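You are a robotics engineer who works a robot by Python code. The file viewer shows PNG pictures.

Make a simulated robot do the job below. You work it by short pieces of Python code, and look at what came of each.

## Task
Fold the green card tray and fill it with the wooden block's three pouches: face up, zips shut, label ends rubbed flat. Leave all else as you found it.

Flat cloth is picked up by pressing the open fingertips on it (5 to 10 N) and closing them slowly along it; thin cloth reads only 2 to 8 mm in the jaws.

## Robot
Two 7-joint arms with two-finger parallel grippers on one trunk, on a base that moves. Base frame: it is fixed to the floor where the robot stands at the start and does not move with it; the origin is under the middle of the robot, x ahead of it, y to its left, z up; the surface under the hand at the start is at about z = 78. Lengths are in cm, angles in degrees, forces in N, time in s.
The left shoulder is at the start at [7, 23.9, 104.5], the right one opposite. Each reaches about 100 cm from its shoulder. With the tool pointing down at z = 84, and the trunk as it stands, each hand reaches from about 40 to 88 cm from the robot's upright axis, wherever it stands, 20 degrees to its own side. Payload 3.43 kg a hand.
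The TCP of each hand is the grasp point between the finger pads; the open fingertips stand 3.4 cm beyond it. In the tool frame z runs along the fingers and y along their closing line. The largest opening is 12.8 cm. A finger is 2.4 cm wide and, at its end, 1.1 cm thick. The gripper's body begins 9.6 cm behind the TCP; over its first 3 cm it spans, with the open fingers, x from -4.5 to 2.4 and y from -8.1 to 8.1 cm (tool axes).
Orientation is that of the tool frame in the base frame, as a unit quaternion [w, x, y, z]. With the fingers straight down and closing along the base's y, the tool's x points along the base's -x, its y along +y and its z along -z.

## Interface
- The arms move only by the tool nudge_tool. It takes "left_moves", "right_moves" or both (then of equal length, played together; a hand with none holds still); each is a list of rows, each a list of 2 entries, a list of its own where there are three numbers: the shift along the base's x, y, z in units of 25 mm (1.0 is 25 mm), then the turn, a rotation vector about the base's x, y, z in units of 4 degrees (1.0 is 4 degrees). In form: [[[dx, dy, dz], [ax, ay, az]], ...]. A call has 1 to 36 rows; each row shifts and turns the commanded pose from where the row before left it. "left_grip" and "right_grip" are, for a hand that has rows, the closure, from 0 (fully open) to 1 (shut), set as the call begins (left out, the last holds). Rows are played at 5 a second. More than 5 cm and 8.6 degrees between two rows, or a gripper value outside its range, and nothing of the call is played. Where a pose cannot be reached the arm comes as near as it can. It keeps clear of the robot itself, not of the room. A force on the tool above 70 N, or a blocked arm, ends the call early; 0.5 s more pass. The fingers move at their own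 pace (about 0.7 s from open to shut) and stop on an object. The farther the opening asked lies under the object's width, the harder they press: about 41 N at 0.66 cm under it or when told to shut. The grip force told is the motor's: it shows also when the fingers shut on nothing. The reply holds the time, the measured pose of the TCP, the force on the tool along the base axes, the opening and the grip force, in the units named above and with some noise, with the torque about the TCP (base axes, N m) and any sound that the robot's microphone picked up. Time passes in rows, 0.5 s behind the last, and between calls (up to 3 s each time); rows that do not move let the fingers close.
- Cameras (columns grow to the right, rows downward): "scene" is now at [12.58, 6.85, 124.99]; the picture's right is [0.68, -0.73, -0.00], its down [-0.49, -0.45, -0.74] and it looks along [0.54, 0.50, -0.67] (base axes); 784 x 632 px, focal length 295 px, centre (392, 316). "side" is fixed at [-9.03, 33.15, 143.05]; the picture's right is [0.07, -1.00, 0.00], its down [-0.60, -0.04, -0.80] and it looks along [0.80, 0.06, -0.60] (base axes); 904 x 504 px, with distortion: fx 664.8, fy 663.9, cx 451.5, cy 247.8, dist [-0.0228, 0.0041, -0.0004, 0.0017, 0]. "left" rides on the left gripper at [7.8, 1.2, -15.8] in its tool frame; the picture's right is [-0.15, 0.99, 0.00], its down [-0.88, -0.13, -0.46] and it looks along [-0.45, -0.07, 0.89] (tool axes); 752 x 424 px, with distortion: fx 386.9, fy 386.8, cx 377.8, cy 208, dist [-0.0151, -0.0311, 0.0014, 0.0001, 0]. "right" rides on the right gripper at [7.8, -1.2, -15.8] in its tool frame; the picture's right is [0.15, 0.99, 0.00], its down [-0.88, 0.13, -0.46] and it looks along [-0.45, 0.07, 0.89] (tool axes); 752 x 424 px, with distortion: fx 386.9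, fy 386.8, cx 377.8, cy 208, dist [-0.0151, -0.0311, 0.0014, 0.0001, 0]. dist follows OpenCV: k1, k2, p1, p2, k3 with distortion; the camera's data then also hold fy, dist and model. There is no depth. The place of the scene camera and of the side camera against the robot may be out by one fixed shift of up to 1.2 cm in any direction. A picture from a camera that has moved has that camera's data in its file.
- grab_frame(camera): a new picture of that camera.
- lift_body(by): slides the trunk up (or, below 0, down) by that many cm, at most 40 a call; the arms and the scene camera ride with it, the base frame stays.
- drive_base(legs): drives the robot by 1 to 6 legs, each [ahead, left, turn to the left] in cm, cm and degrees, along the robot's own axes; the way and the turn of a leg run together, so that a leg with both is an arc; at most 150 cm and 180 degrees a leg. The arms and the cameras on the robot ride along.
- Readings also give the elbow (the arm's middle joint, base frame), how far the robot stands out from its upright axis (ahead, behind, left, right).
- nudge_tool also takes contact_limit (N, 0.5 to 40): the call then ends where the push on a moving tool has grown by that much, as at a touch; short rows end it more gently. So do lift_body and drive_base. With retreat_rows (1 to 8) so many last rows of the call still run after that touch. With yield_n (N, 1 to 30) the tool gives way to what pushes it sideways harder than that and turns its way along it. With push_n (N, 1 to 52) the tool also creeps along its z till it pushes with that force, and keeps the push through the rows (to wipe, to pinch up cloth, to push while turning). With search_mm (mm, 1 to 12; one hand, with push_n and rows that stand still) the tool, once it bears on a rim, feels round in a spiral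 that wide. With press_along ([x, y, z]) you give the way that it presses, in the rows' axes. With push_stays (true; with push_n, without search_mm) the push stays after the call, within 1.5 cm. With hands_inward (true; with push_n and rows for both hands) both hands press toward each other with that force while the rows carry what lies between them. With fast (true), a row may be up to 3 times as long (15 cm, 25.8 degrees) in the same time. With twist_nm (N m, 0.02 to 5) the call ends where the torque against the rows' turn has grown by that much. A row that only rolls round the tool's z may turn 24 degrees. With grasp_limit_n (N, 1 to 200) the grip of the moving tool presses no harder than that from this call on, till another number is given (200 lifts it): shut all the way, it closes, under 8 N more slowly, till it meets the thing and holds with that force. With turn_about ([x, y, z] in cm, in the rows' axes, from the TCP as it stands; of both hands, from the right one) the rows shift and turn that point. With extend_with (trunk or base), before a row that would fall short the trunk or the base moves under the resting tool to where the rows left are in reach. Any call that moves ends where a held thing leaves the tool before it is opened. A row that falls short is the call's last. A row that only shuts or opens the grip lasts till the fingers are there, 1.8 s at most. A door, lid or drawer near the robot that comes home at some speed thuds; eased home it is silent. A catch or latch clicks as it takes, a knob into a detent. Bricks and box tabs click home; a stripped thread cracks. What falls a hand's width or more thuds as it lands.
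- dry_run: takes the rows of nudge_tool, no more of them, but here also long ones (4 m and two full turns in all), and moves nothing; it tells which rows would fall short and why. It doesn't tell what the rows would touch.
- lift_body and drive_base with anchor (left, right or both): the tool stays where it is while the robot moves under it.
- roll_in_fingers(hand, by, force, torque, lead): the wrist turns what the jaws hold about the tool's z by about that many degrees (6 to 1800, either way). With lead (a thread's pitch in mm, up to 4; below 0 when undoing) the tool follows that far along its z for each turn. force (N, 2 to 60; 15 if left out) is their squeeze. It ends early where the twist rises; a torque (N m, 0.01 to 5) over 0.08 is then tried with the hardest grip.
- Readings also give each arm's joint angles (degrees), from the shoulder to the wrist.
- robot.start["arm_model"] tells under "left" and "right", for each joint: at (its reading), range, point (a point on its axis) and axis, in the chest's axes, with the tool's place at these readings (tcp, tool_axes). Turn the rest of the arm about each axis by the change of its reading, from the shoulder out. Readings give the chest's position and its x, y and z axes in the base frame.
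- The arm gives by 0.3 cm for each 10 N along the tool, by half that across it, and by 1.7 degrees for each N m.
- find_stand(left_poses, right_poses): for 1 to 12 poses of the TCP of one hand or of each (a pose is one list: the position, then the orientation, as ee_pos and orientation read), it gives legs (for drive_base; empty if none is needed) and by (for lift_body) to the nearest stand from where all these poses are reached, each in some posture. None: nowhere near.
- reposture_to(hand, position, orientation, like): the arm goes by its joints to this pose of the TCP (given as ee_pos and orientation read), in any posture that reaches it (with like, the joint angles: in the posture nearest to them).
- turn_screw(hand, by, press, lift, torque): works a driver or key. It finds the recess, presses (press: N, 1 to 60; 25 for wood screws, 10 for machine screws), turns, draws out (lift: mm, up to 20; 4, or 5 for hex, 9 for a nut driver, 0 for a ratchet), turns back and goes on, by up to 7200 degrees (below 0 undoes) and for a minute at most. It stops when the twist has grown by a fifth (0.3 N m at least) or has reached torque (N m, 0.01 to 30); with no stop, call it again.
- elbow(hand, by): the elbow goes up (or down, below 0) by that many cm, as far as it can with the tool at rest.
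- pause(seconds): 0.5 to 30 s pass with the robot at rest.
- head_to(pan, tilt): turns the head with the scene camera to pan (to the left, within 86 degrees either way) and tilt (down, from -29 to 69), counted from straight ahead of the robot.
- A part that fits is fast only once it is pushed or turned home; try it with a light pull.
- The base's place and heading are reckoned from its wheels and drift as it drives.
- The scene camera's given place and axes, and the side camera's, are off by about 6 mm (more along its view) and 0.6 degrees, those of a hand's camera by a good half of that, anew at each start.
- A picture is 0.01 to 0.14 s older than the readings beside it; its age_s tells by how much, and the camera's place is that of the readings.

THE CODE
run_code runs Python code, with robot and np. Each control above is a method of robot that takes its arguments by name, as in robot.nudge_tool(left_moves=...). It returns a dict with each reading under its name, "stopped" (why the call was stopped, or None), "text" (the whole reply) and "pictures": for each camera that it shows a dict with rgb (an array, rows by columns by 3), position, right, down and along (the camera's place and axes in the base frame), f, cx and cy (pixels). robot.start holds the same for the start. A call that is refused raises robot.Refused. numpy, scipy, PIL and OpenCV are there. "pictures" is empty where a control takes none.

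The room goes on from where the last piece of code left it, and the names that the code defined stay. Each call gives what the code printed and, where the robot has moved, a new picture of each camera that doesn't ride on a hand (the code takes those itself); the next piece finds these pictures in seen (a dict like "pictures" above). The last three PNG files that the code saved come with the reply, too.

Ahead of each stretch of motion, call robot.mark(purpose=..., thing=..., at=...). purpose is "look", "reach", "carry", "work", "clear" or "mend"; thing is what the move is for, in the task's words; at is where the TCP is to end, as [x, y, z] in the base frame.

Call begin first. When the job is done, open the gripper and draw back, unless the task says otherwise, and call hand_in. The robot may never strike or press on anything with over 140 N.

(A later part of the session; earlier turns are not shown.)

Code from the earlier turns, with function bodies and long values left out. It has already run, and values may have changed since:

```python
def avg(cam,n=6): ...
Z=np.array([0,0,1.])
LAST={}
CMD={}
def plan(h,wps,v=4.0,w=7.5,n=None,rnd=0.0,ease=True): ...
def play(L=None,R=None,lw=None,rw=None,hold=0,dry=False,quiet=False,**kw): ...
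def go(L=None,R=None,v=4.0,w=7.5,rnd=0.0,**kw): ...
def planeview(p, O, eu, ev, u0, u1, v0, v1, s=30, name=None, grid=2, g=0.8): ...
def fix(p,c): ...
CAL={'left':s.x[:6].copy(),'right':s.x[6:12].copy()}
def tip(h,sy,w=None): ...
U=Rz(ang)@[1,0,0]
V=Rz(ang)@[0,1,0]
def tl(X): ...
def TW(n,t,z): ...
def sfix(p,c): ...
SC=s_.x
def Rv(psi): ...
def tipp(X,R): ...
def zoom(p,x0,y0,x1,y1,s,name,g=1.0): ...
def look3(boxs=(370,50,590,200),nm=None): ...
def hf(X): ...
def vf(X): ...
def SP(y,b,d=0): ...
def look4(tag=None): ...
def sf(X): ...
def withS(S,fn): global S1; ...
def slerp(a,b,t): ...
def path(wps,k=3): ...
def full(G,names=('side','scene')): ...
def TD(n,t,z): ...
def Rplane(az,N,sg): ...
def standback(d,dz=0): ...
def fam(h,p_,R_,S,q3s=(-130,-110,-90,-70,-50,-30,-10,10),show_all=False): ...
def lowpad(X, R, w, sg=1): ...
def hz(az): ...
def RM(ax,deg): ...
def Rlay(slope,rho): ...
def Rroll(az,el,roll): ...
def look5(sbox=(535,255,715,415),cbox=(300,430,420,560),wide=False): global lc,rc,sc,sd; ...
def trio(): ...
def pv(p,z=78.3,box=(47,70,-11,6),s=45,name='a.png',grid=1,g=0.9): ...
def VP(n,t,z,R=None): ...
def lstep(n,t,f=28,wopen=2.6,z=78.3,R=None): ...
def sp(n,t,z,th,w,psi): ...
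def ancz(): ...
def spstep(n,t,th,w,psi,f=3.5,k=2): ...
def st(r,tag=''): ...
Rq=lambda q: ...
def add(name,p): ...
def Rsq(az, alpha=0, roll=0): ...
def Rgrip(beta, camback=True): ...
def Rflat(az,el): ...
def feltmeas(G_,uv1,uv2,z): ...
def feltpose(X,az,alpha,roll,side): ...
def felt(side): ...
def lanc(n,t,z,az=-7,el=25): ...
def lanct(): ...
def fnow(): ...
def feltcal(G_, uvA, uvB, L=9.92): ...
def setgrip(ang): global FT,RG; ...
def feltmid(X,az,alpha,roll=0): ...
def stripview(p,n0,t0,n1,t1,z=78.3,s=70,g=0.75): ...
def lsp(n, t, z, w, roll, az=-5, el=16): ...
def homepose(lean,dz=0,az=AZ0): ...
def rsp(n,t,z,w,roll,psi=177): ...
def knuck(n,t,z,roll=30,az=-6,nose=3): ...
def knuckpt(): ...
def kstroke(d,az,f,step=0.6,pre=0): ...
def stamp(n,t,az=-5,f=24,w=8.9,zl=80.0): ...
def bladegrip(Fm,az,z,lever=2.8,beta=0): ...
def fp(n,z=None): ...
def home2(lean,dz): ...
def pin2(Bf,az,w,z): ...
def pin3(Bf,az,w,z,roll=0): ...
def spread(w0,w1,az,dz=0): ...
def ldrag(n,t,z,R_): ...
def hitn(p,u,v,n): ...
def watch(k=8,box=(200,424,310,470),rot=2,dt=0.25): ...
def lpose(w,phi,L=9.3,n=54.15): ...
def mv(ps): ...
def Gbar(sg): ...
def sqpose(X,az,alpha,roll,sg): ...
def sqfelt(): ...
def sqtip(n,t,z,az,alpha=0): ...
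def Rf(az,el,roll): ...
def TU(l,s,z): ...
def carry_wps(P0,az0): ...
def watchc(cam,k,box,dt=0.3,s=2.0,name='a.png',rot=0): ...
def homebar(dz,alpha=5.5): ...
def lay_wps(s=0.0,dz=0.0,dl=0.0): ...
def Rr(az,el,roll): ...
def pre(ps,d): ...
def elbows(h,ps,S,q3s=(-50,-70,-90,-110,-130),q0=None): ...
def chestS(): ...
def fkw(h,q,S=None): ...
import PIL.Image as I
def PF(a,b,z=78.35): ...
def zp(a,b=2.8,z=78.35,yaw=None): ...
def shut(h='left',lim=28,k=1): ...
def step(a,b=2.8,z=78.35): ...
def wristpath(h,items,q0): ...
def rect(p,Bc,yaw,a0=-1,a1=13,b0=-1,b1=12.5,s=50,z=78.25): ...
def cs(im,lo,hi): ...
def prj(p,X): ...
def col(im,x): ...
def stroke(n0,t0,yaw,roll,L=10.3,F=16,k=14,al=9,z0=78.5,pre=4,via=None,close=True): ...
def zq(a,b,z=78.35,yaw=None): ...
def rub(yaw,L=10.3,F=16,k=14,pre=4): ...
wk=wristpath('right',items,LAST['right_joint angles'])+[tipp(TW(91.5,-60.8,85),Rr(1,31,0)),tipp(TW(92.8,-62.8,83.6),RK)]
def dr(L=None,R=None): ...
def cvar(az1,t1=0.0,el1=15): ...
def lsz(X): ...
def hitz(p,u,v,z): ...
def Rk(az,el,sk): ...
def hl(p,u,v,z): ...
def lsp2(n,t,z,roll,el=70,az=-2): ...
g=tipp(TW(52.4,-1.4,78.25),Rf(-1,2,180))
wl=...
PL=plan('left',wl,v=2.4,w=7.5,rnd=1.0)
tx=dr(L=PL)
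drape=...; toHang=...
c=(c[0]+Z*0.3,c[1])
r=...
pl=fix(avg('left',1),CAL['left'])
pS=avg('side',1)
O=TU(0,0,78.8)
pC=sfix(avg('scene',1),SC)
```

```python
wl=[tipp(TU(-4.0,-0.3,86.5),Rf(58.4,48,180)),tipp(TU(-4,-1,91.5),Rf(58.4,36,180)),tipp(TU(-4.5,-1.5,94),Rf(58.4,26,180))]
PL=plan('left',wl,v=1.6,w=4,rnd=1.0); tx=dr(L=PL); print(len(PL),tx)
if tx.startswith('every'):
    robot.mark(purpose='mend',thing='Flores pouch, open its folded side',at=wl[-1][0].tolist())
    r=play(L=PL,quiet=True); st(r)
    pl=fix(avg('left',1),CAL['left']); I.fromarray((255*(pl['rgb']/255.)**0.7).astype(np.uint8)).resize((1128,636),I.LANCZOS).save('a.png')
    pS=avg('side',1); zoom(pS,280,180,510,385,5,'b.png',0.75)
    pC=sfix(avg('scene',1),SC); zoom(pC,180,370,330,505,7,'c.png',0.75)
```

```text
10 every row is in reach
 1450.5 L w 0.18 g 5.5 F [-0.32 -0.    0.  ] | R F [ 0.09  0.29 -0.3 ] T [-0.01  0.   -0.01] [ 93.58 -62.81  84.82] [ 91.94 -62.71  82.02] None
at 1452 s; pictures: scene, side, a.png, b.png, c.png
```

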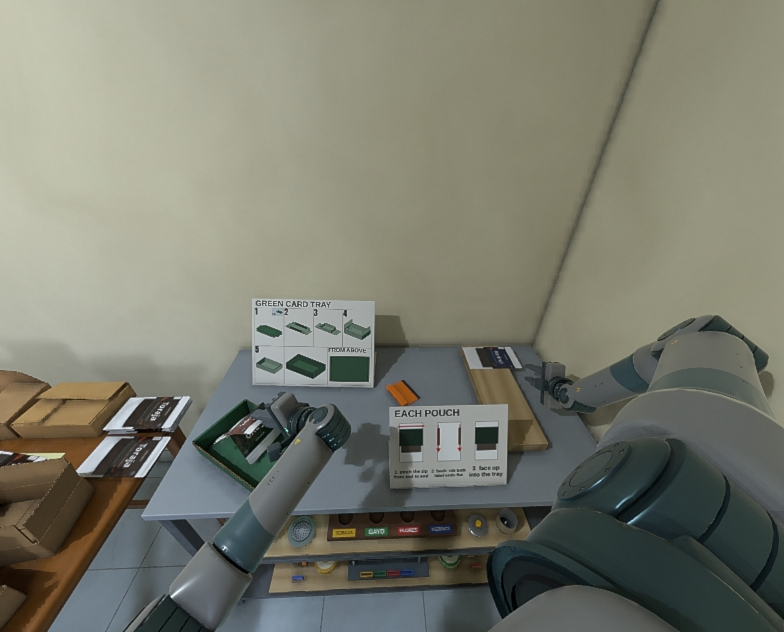

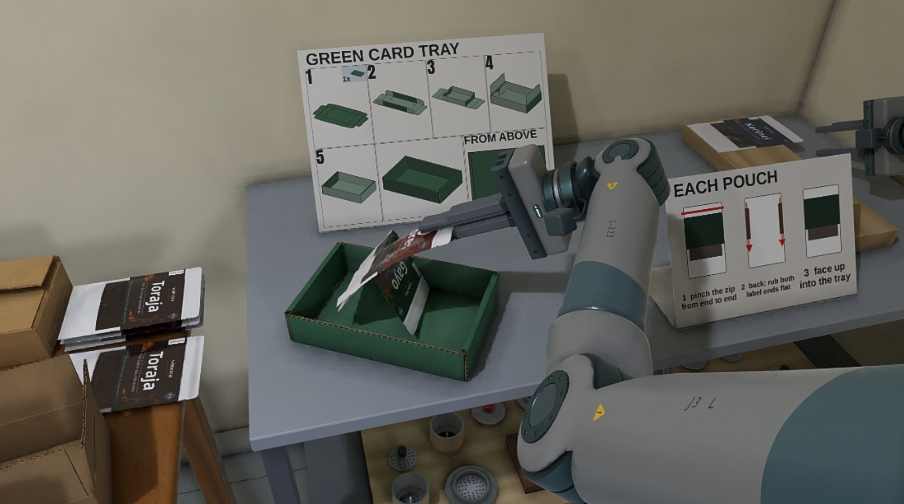

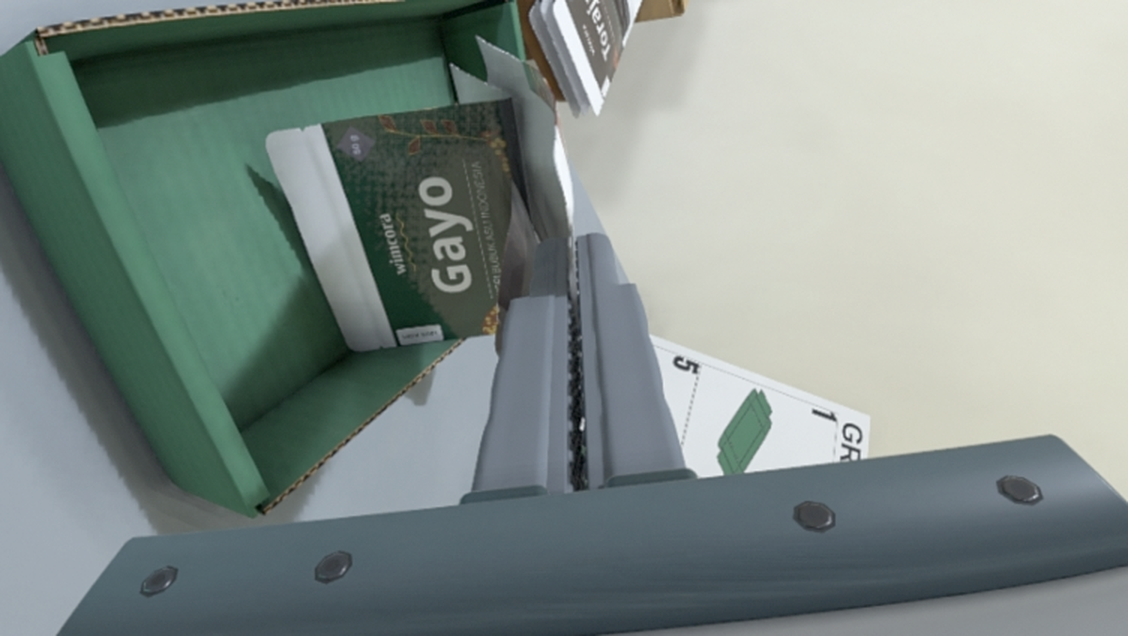

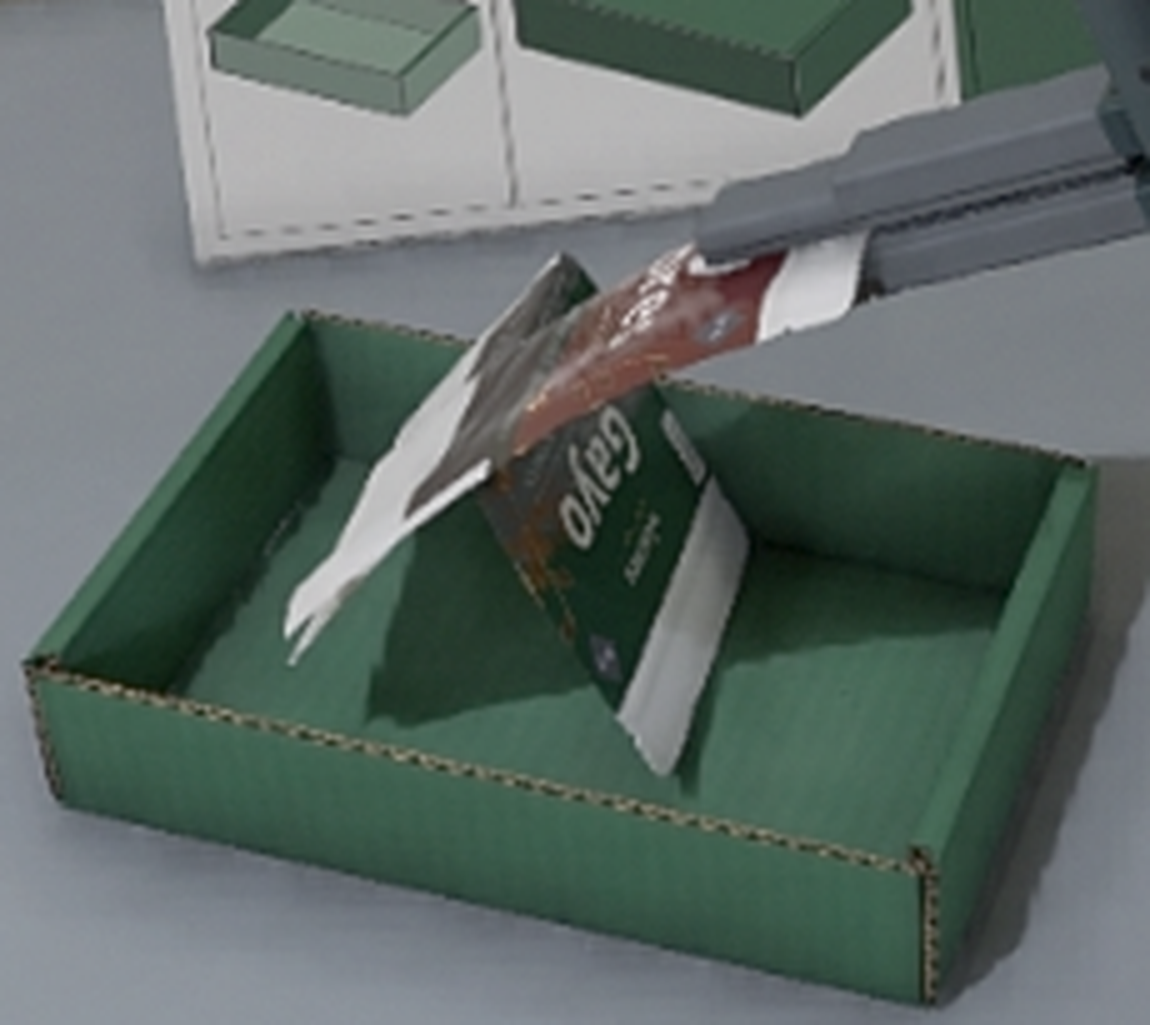

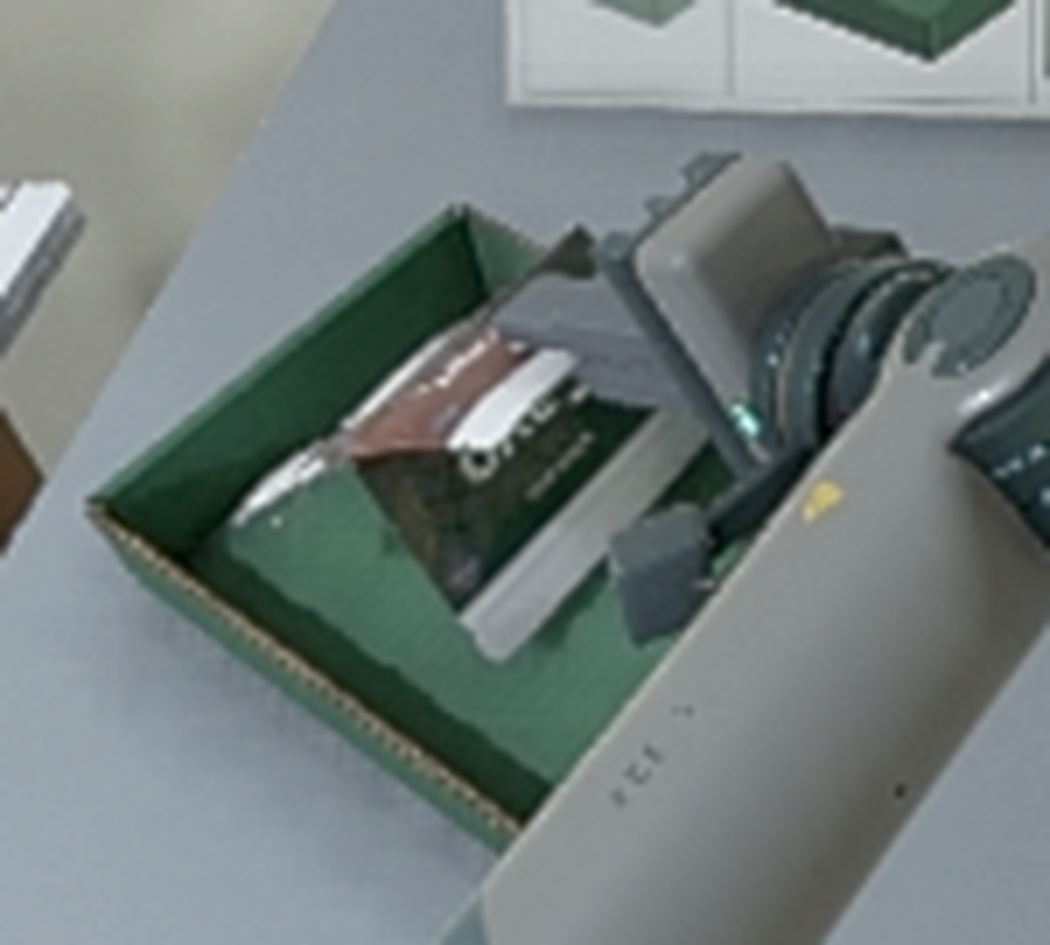

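```python
wl=[tipp(TU(-5,-2,101.5),Rf(56,26,180)),tipp(TW(58,8,102),Rf(25,26,180)),tipp(TW(52.5,-0.4,100),Rf(2,26,180)),tipp(TW(54,-0.4,94.5),Rf(0,26,180)),tipp(TW(58.3,-0.4,88.5),Rf(0,30,180)),tipp(TW(61,-0.4,84),Rf(0,34,180))]
PL=plan('left',wl,v=2.4,w=6,rnd=1.5)
wr=[tipp(TW(91.5,-61.5,86.5),Rr(1,31,0))]+wk[3:0:-1]+[tipp(TW(85,-15,87),Rv(172))]
PR=plan('right',wr,v=3.2,w=6,rnd=1.5); print(len(PL),len(PR))
tx=dr(L=PL,R=PR); print(tx)
if tx.startswith('every'):
    robot.mark(purpose='mend',thing='Flores and Gayo pouches, to part them on the table',at=wl[-1][0].tolist())
    r=play(L=PL,R=PR,quiet=True); st(r); print(r['left_joint angles'],r['right_joint angles'])
    pl=fix(avg('left',1),CAL['left']); I.fromarray((255*(pl['rgb']/255.)**0.7).astype(np.uint8)).resize((1128,636),I.LANCZOS).save('a.png')
    pS=avg('side',1); pC=sfix(avg('scene',1),SC)
    I.fromarray(np.hstack([pv(p,box=(48,80,-14,12),s=24,name=None,grid=2) for p in (pS,pC)])).save('b.png')
```

```text
23 21
every row is in reach
 1461.0 L w 0.18 g 5.5 F [ 0.16 -0.16 -0.8 ] | R F [0.28 0.22 0.6 ] T [-0.03 -0.   -0.01] [ 85.28 -13.36  87.17] [ 84.8  -16.58  87.17] None
[33.2, 6.2, -86.5, 100.6, -15.0, -65.1, -25.9] [60.9, 54.8, -74.3, 79.3, 75.3, -78.8, -113.1]
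at 1463 s; pictures: scene, side, a.png, b.png
```

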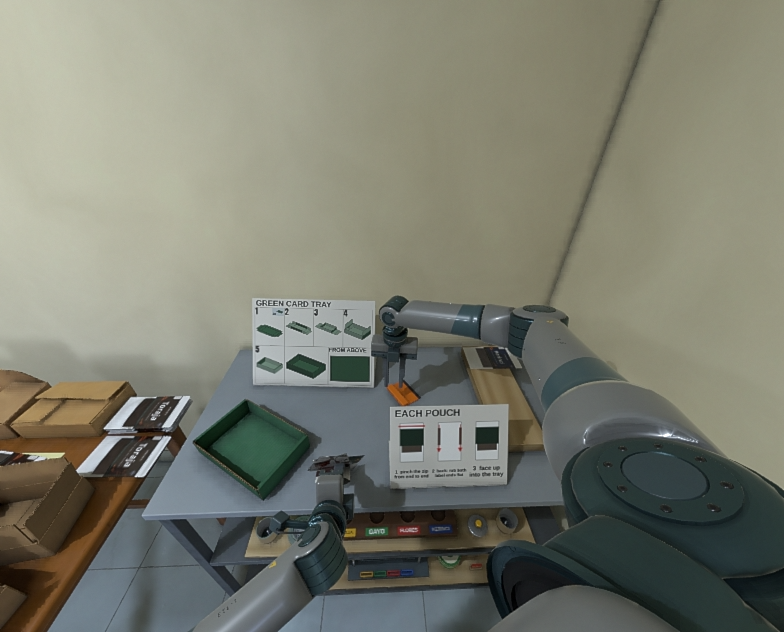

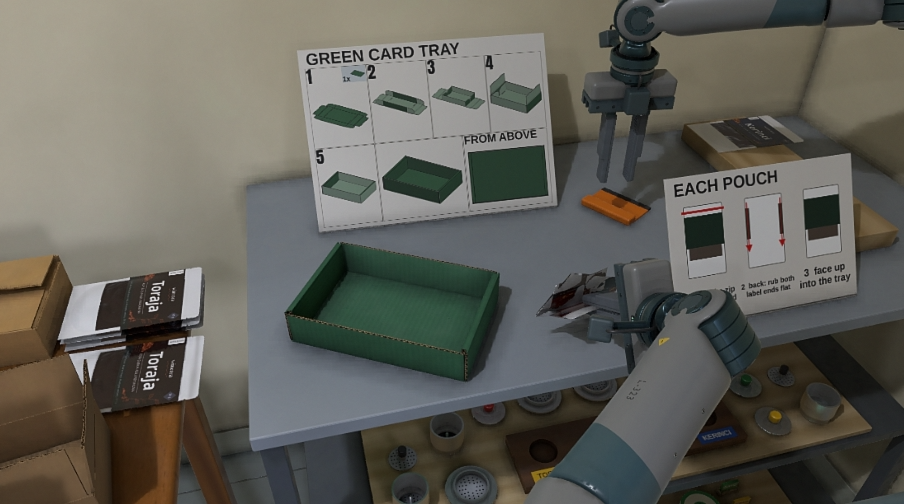

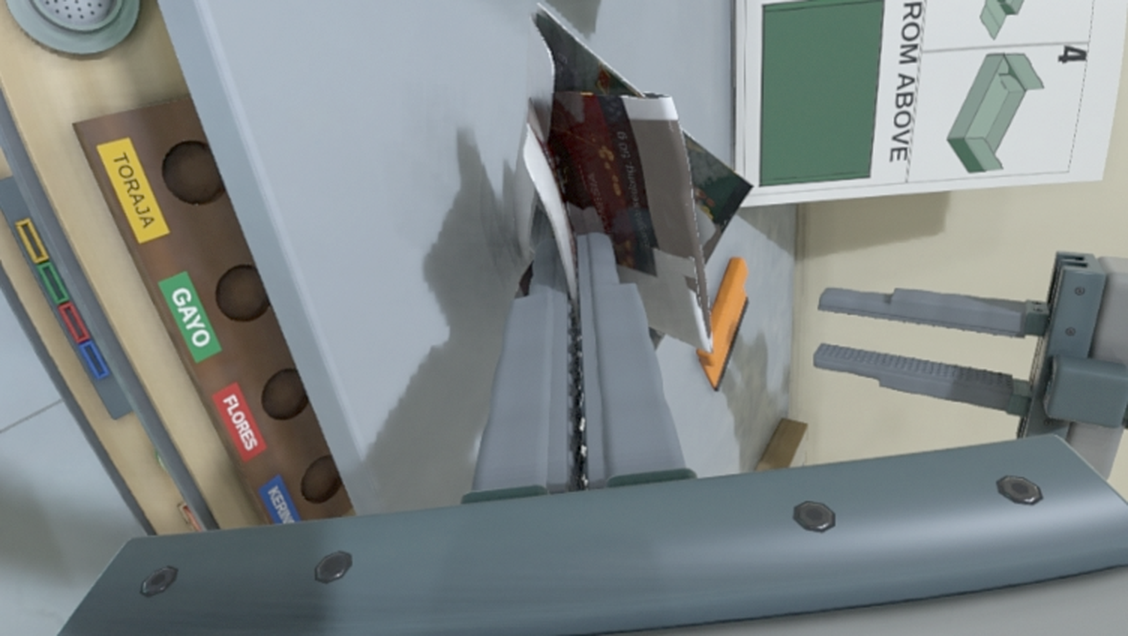

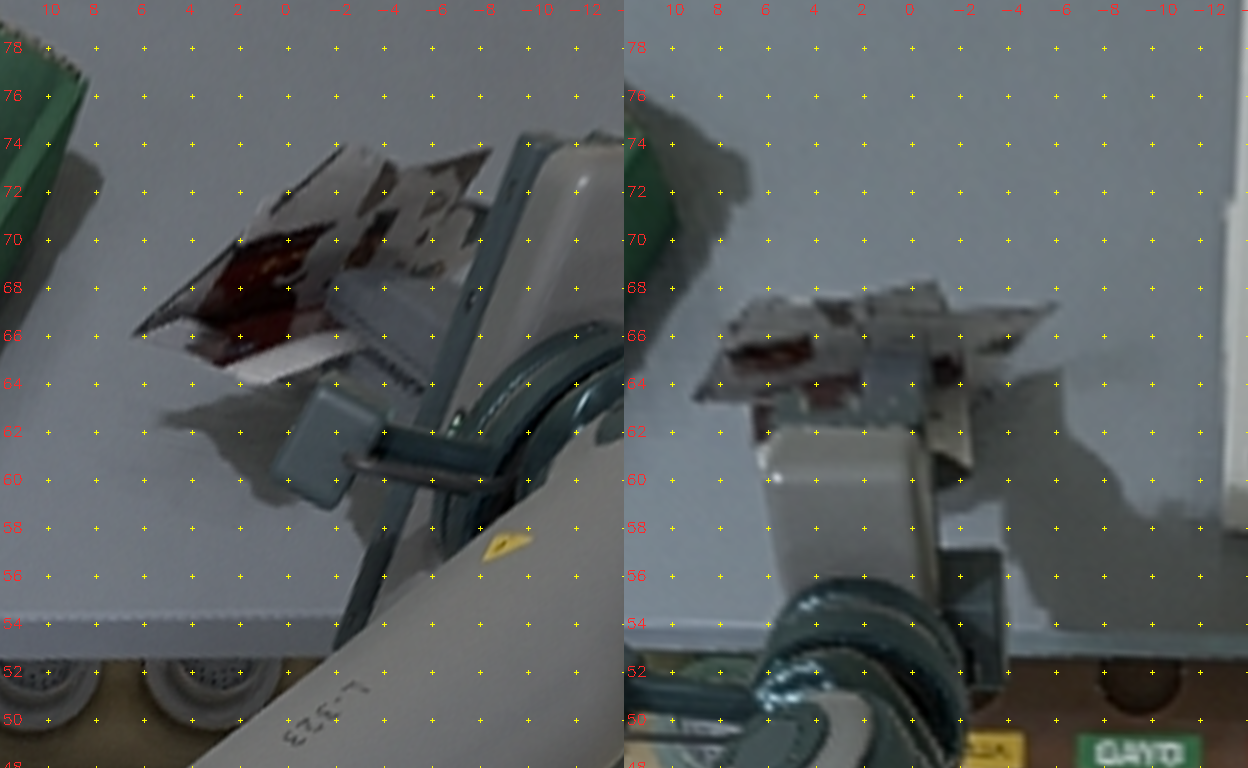

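```python
pl=fix(avg('left',1),CAL['left']); im=np.rot90(pl['rgb'][0:300,280:560],1); I.fromarray((255*(im/255.)**0.55).astype(np.uint8)).resize((1200,1120),I.LANCZOS).save('a.png')
pS=avg('side',1); zoom(pS,520,250,660,360,9,'b.png',0.6)
pC=sfix(avg('scene',1),SC); zoom(pC,295,435,385,505,12,'c.png',0.65)
```

```text
at 1467 s; pictures: a.png, b.png, c.png
```

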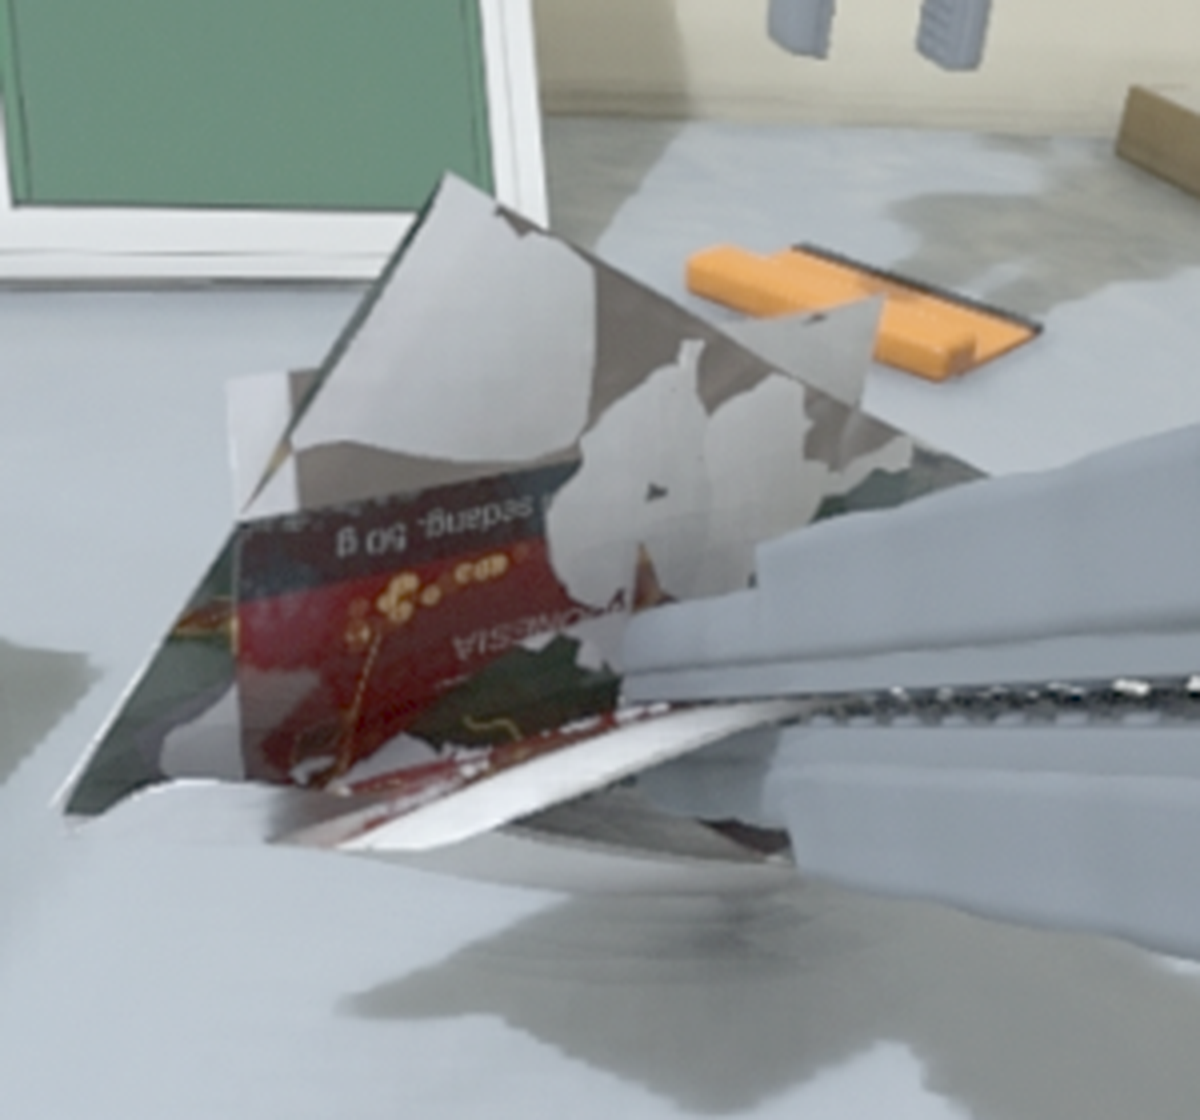

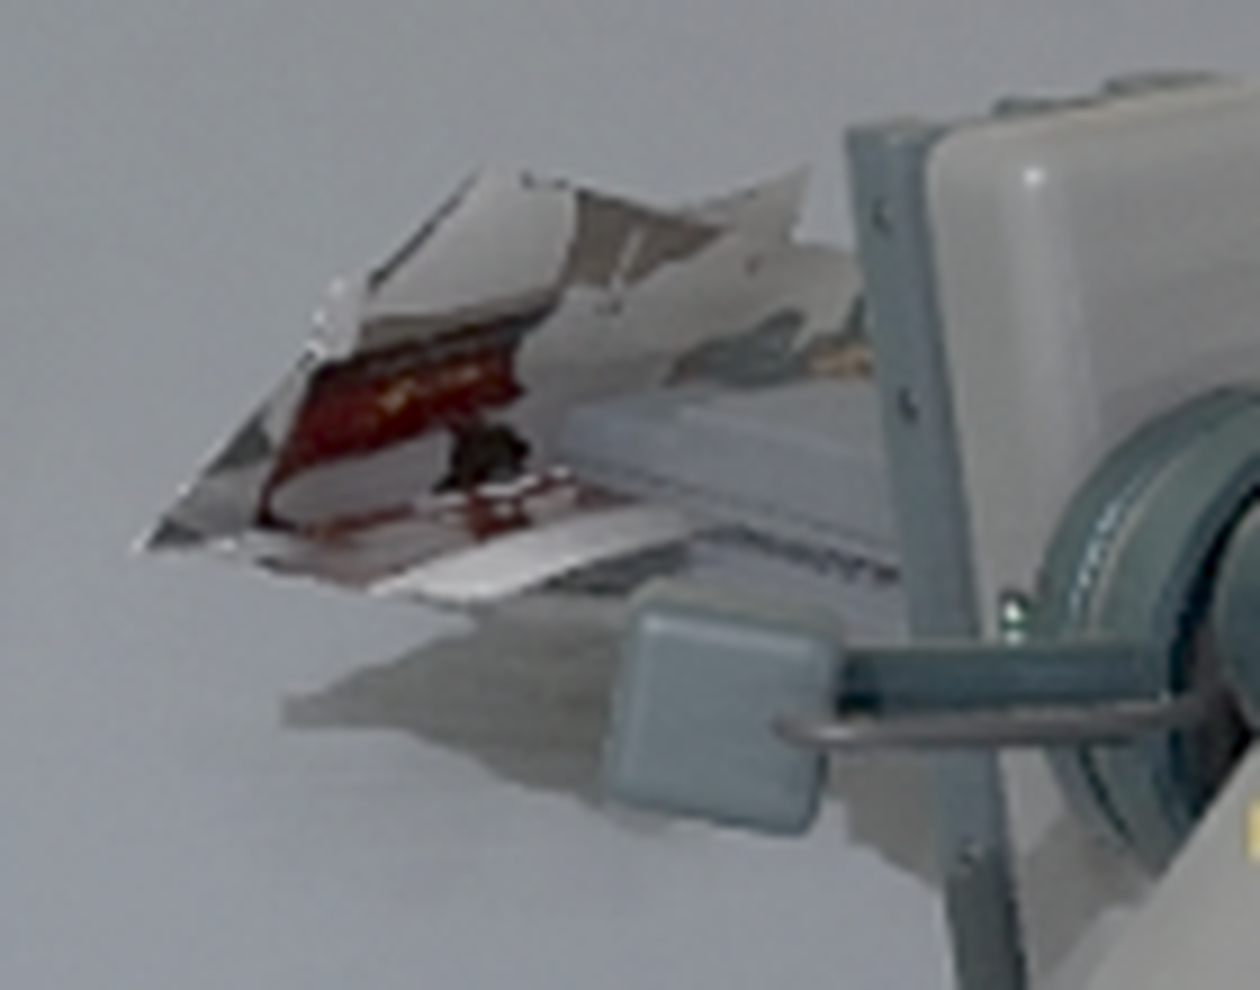

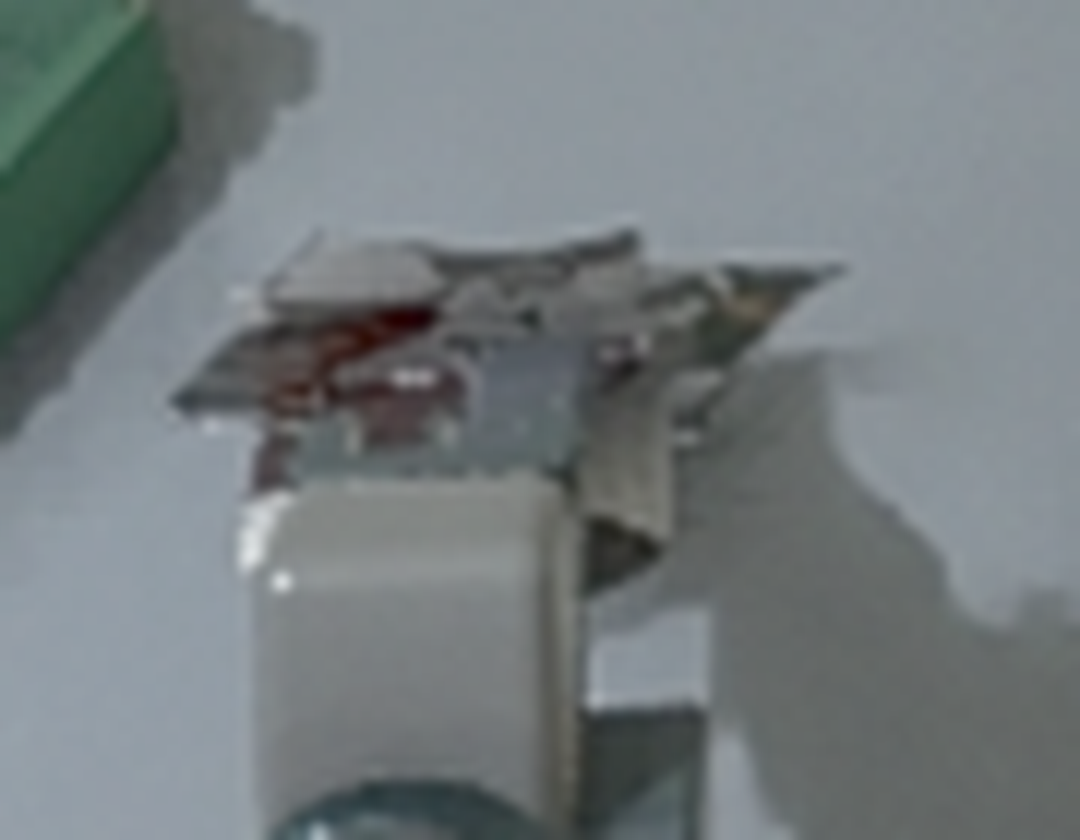

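```python
eL=tipp(TW(62,2,85),Rf(-12,27,180))
RG_=RM(hz(78),8)@Rv(78); print(tl(RG_[:,2]),tl(RG_[:,0]))
if tl(RG_[:,2])[0]>0: RG_=RM(hz(78),-8)@Rv(78)
print(tl(RG_[:,2]))
wr=[tipp(TW(76,-6,91),Rv(125)),tipp(TW(66.5,-3.5,92),RG_)]
PR=plan('right',wr,v=3.5,w=7.5,rnd=1.5); PL=plan('left',[eL],v=1.0,w=3); tx=dr(L=PL,R=PR); print(len(PL),len(PR),tx)
if tx.startswith('every'):
    robot.mark(purpose='mend',thing='Gayo pouch, its free corner',at=wr[-1][0].tolist())
    r=play(L=PL,R=PR,quiet=True); st(r); print(r['right_joint angles'])
    pr=fix(avg('right',1),CAL['right']); pl=fix(avg('left',1),CAL['left']); pC=sfix(avg('scene',1),SC)
    zoom(pr,250,40,650,340,3,'a.png',0.7); zoom(pC,285,420,395,510,9,'b.png',0.65)
    im=np.rot90(pl['rgb'][0:300,280:560],1); I.fromarray((255*(im/255.)**0.6).astype(np.uint8)).resize((900,840),I.LANCZOS).save('c.png')
```

```text
[-0.14  0.03 -0.99] [-0.21 -0.98  0.  ]
[-0.14  0.03 -0.99]
6 14 every row is in reach
 1473.9 L w 0.18 g 5.9 F [-0.09 -0.6  -0.4 ] | R F [-0.12 -0.38 -0.2 ] T [-0.01  0.03 -0.02] [67.96 -3.84 91.61] [64.82 -3.16 92.09] None
[56.2, 48.8, -66.9, 105.3, 76.5, -90.8, 8.8]
at 1475 s; pictures: scene, side, a.png, b.png, c.png
```

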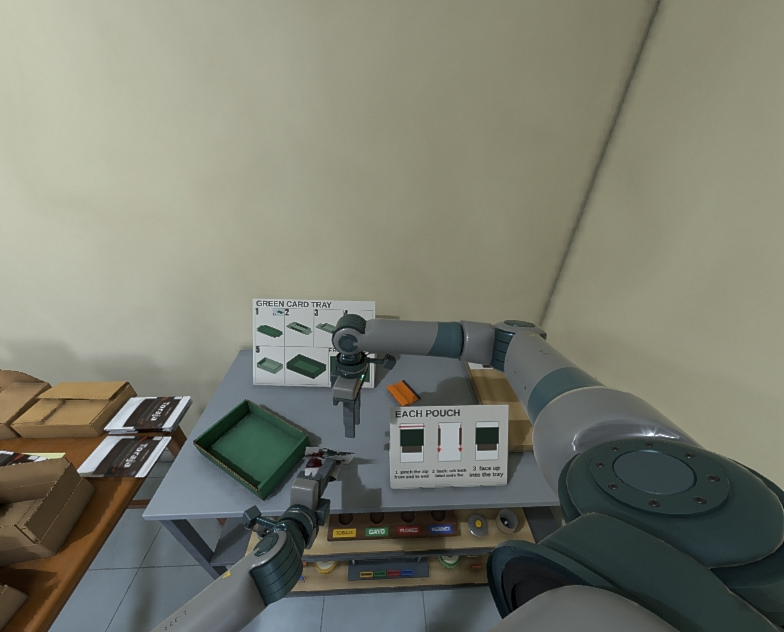

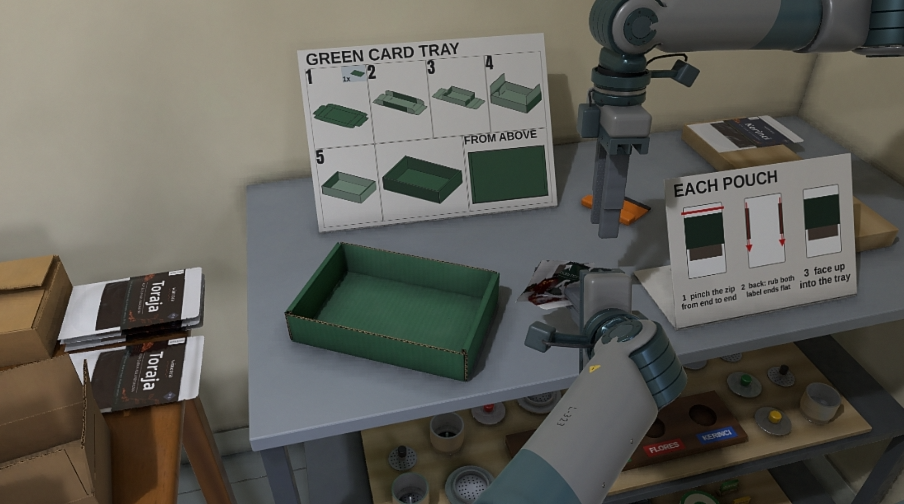

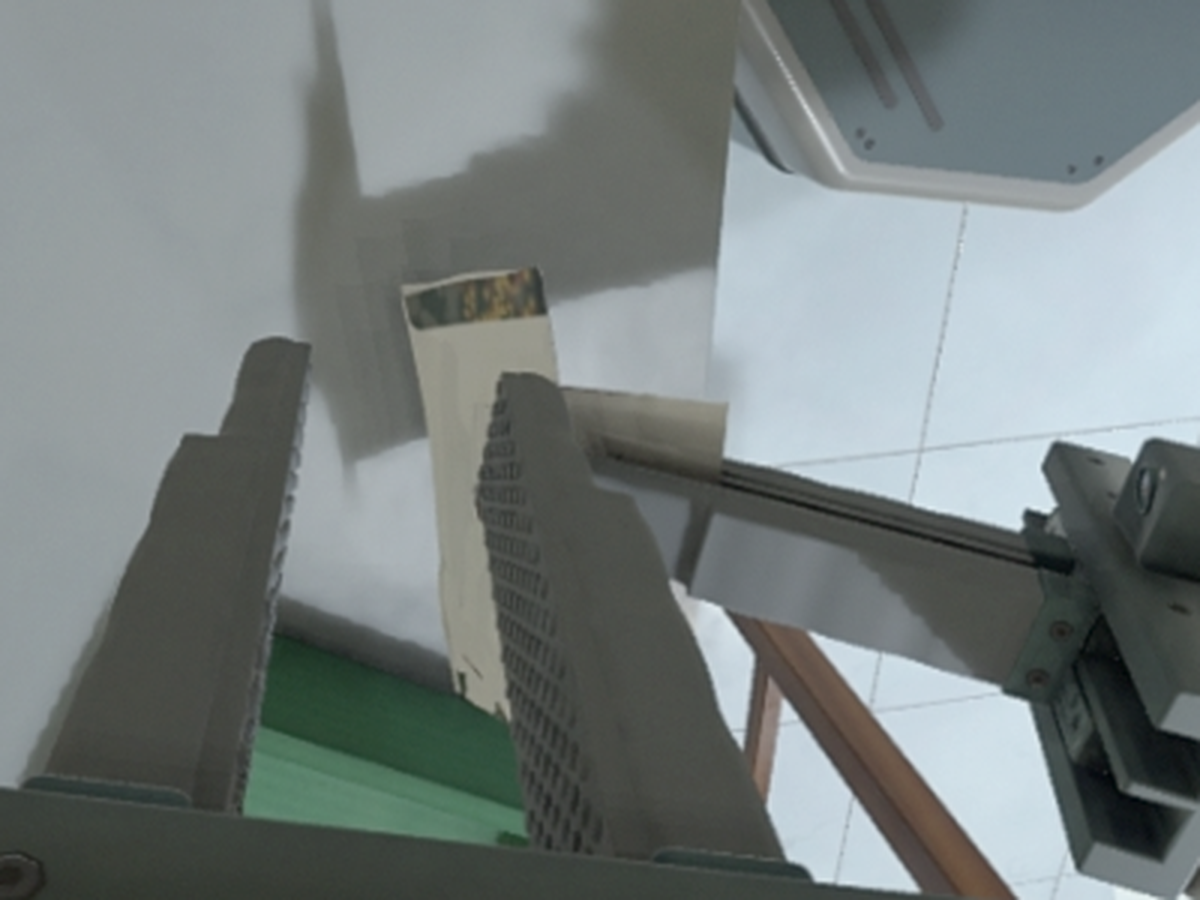

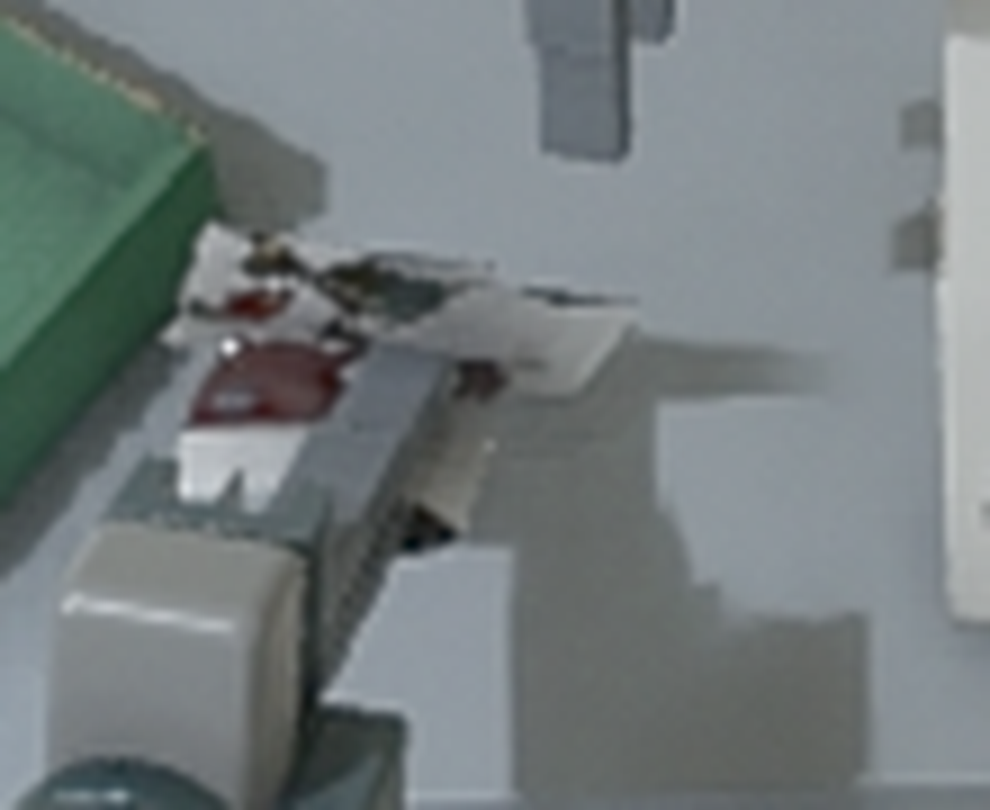

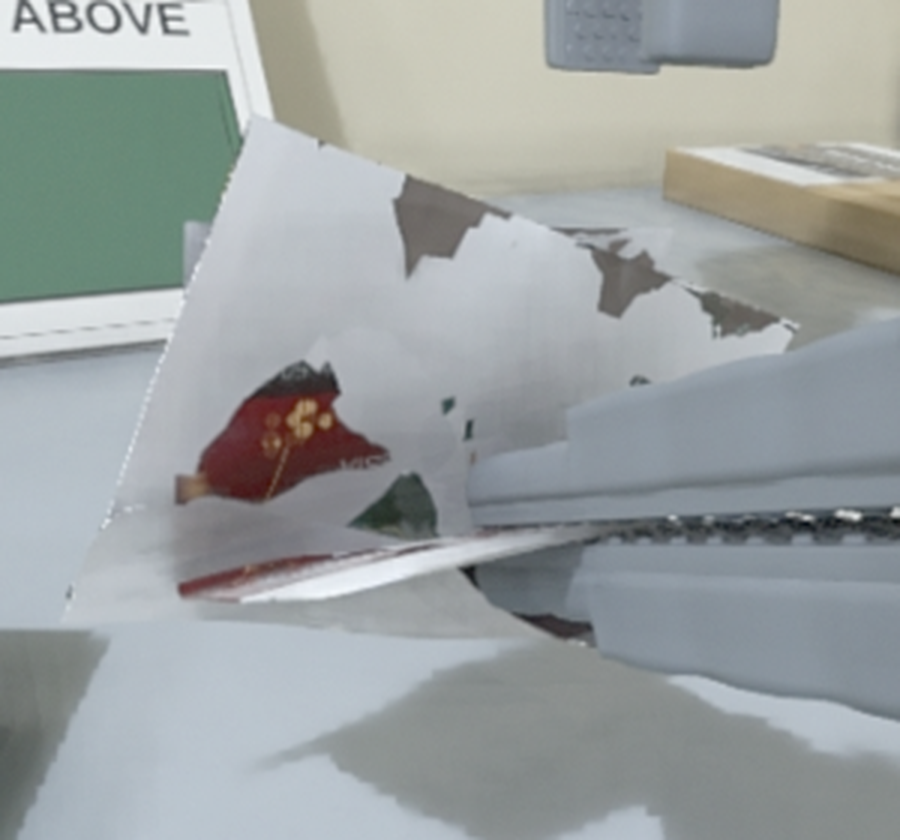

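```python
pr=robot.grab_frame(camera='right')['pictures']['right']
pl=robot.grab_frame(camera='left')['pictures']['left']
r=robot.grab_frame(camera='scene'); pC=r['pictures']['scene']
pS=robot.grab_frame(camera='side')['pictures']['side']
print(r['text'][:1500])
I.fromarray(pr['rgb']).save('a.png'); I.fromarray(pl['rgb']).save('b.png'); I.fromarray(pC['rgb']).save('c.png')
```

```text
taken
at 1479 s; pictures: a.png, b.png, c.png
```

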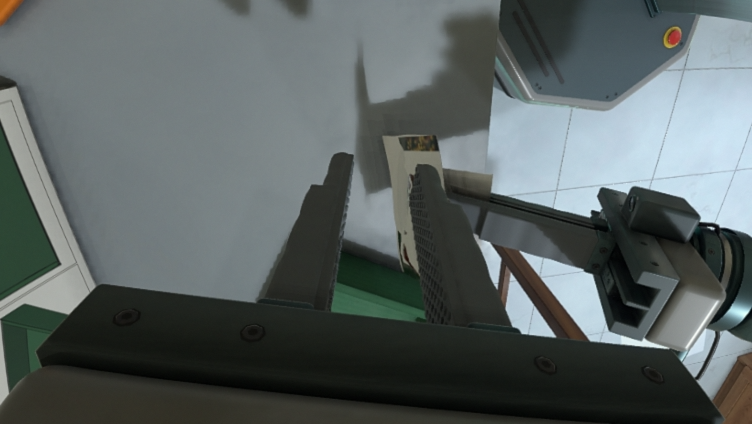

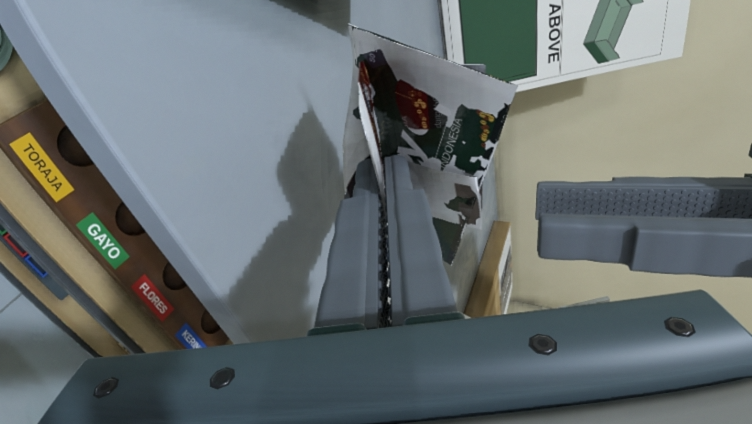

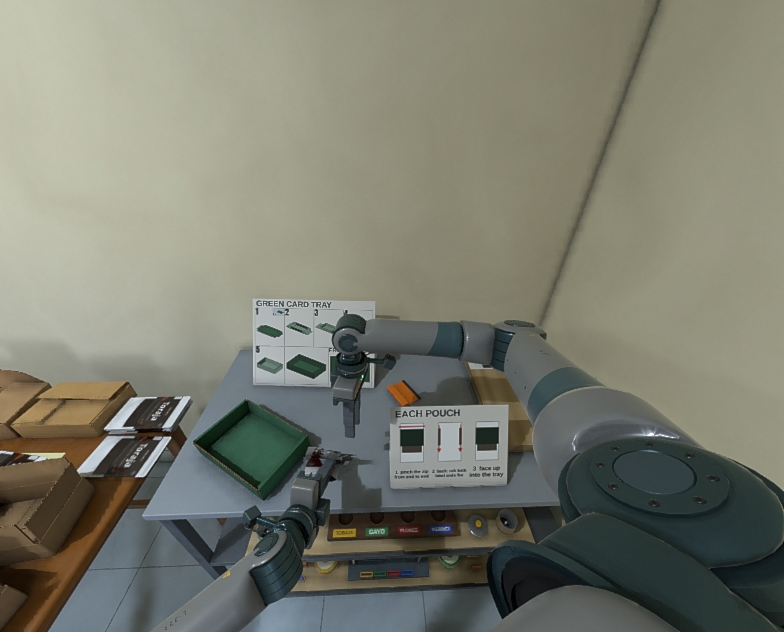

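```python
pr=fix(avg('right',4),CAL['right']); pl=fix(avg('left',4),CAL['left']); pC=sfix(avg('scene',6),SC); pS=avg('side',6)
zoom(pr,320,100,520,300,4,'a.png',0.7)
zoom(pl,320,0,560,300,3,'b.png',0.8)
zoom(pC,290,430,380,500,9,'c.png',0.8)
st(LAST); print(tl(tip('left',1)),tl(tip('left',-1)))
print(LAST['left_joint angles'],LAST['right_joint angles'])
```

```text
1473.9 L w 0.18 g 5.9 F [-0.09 -0.6  -0.4 ] | R F [-0.12 -0.38 -0.2 ] T [-0.01  0.03 -0.02] [67.96 -3.84 91.61] [64.82 -3.16 92.09] None
[61.95  2.01 84.74] [61.87  2.03 84.58]
[36.9, 13.7, -87.9, 100.2, -15.6, -45.7, -26.7] [56.2, 48.8, -66.9, 105.3, 76.5, -90.8, 8.8]
at 1489 s; pictures: a.png, b.png, c.png
```

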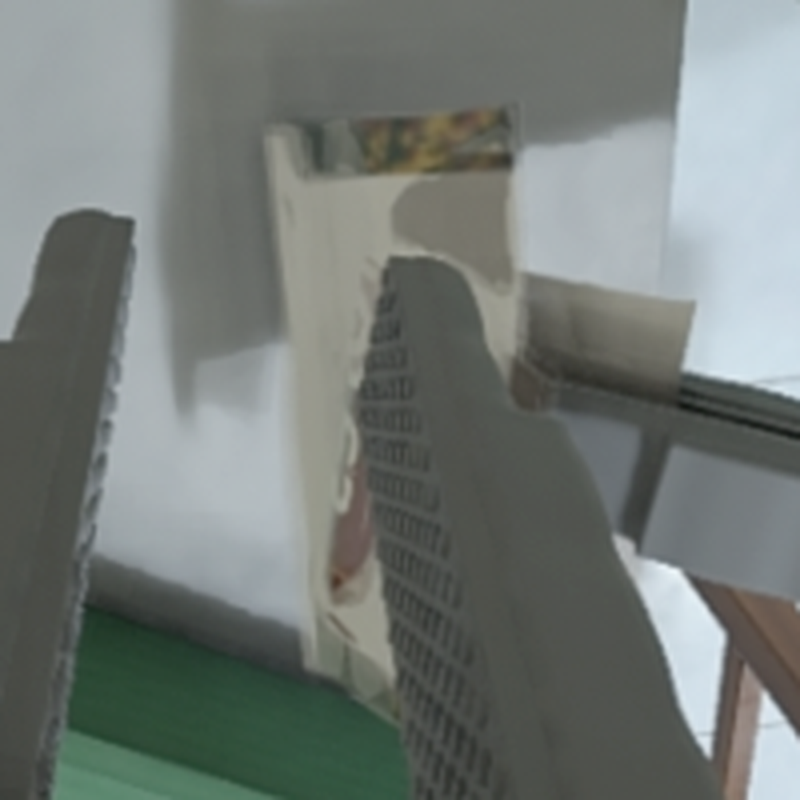

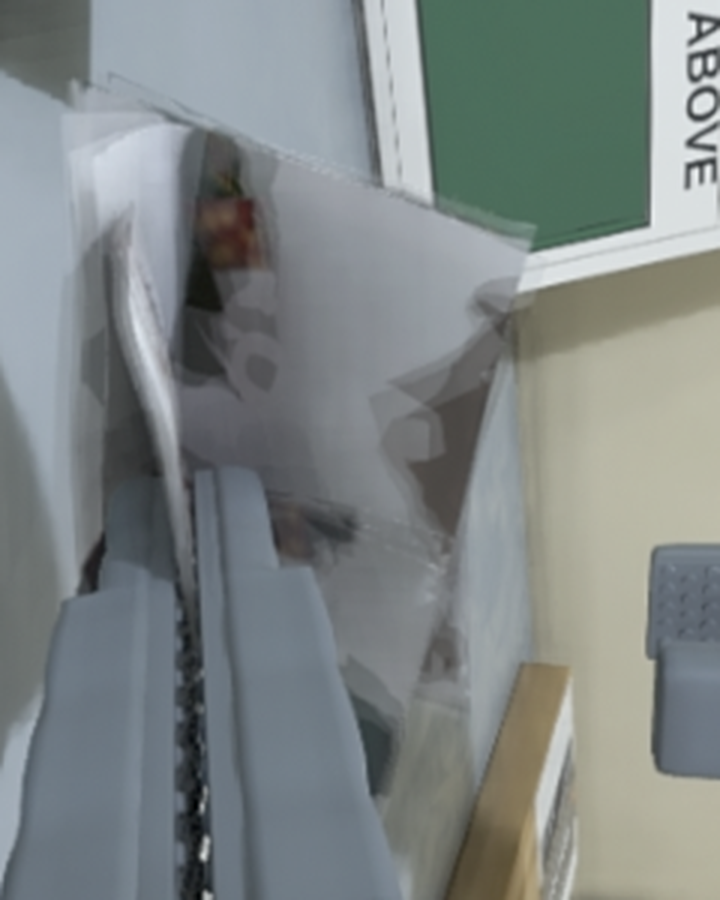

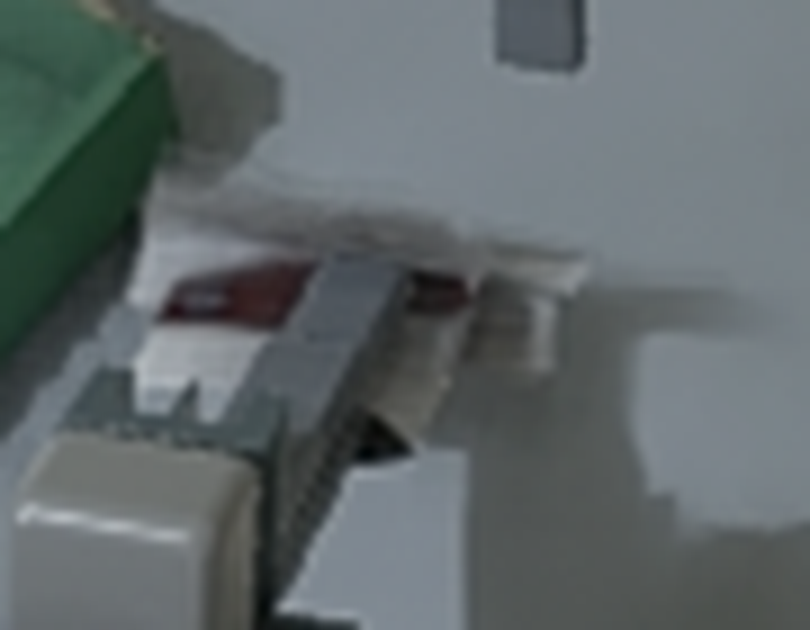

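```python
def snap():
    g=lambda c: robot.grab_frame(camera=c)['pictures'][c]
    return fix(g('right'),CAL['right']),fix(g('left'),CAL['left']),sfix(g('scene'),SC),g('side')
pr,pl,pC,pS=snap()
zoom(pr,320,100,520,300,4,'a.png',0.7)
zoom(pl,320,0,560,300,3,'b.png',0.8)
print(pS['rgb'].shape)
I.fromarray(pS['rgb']).save('c.png')
```

```text
(504, 904, 3)
at 1494 s; pictures: a.png, b.png, c.png
```

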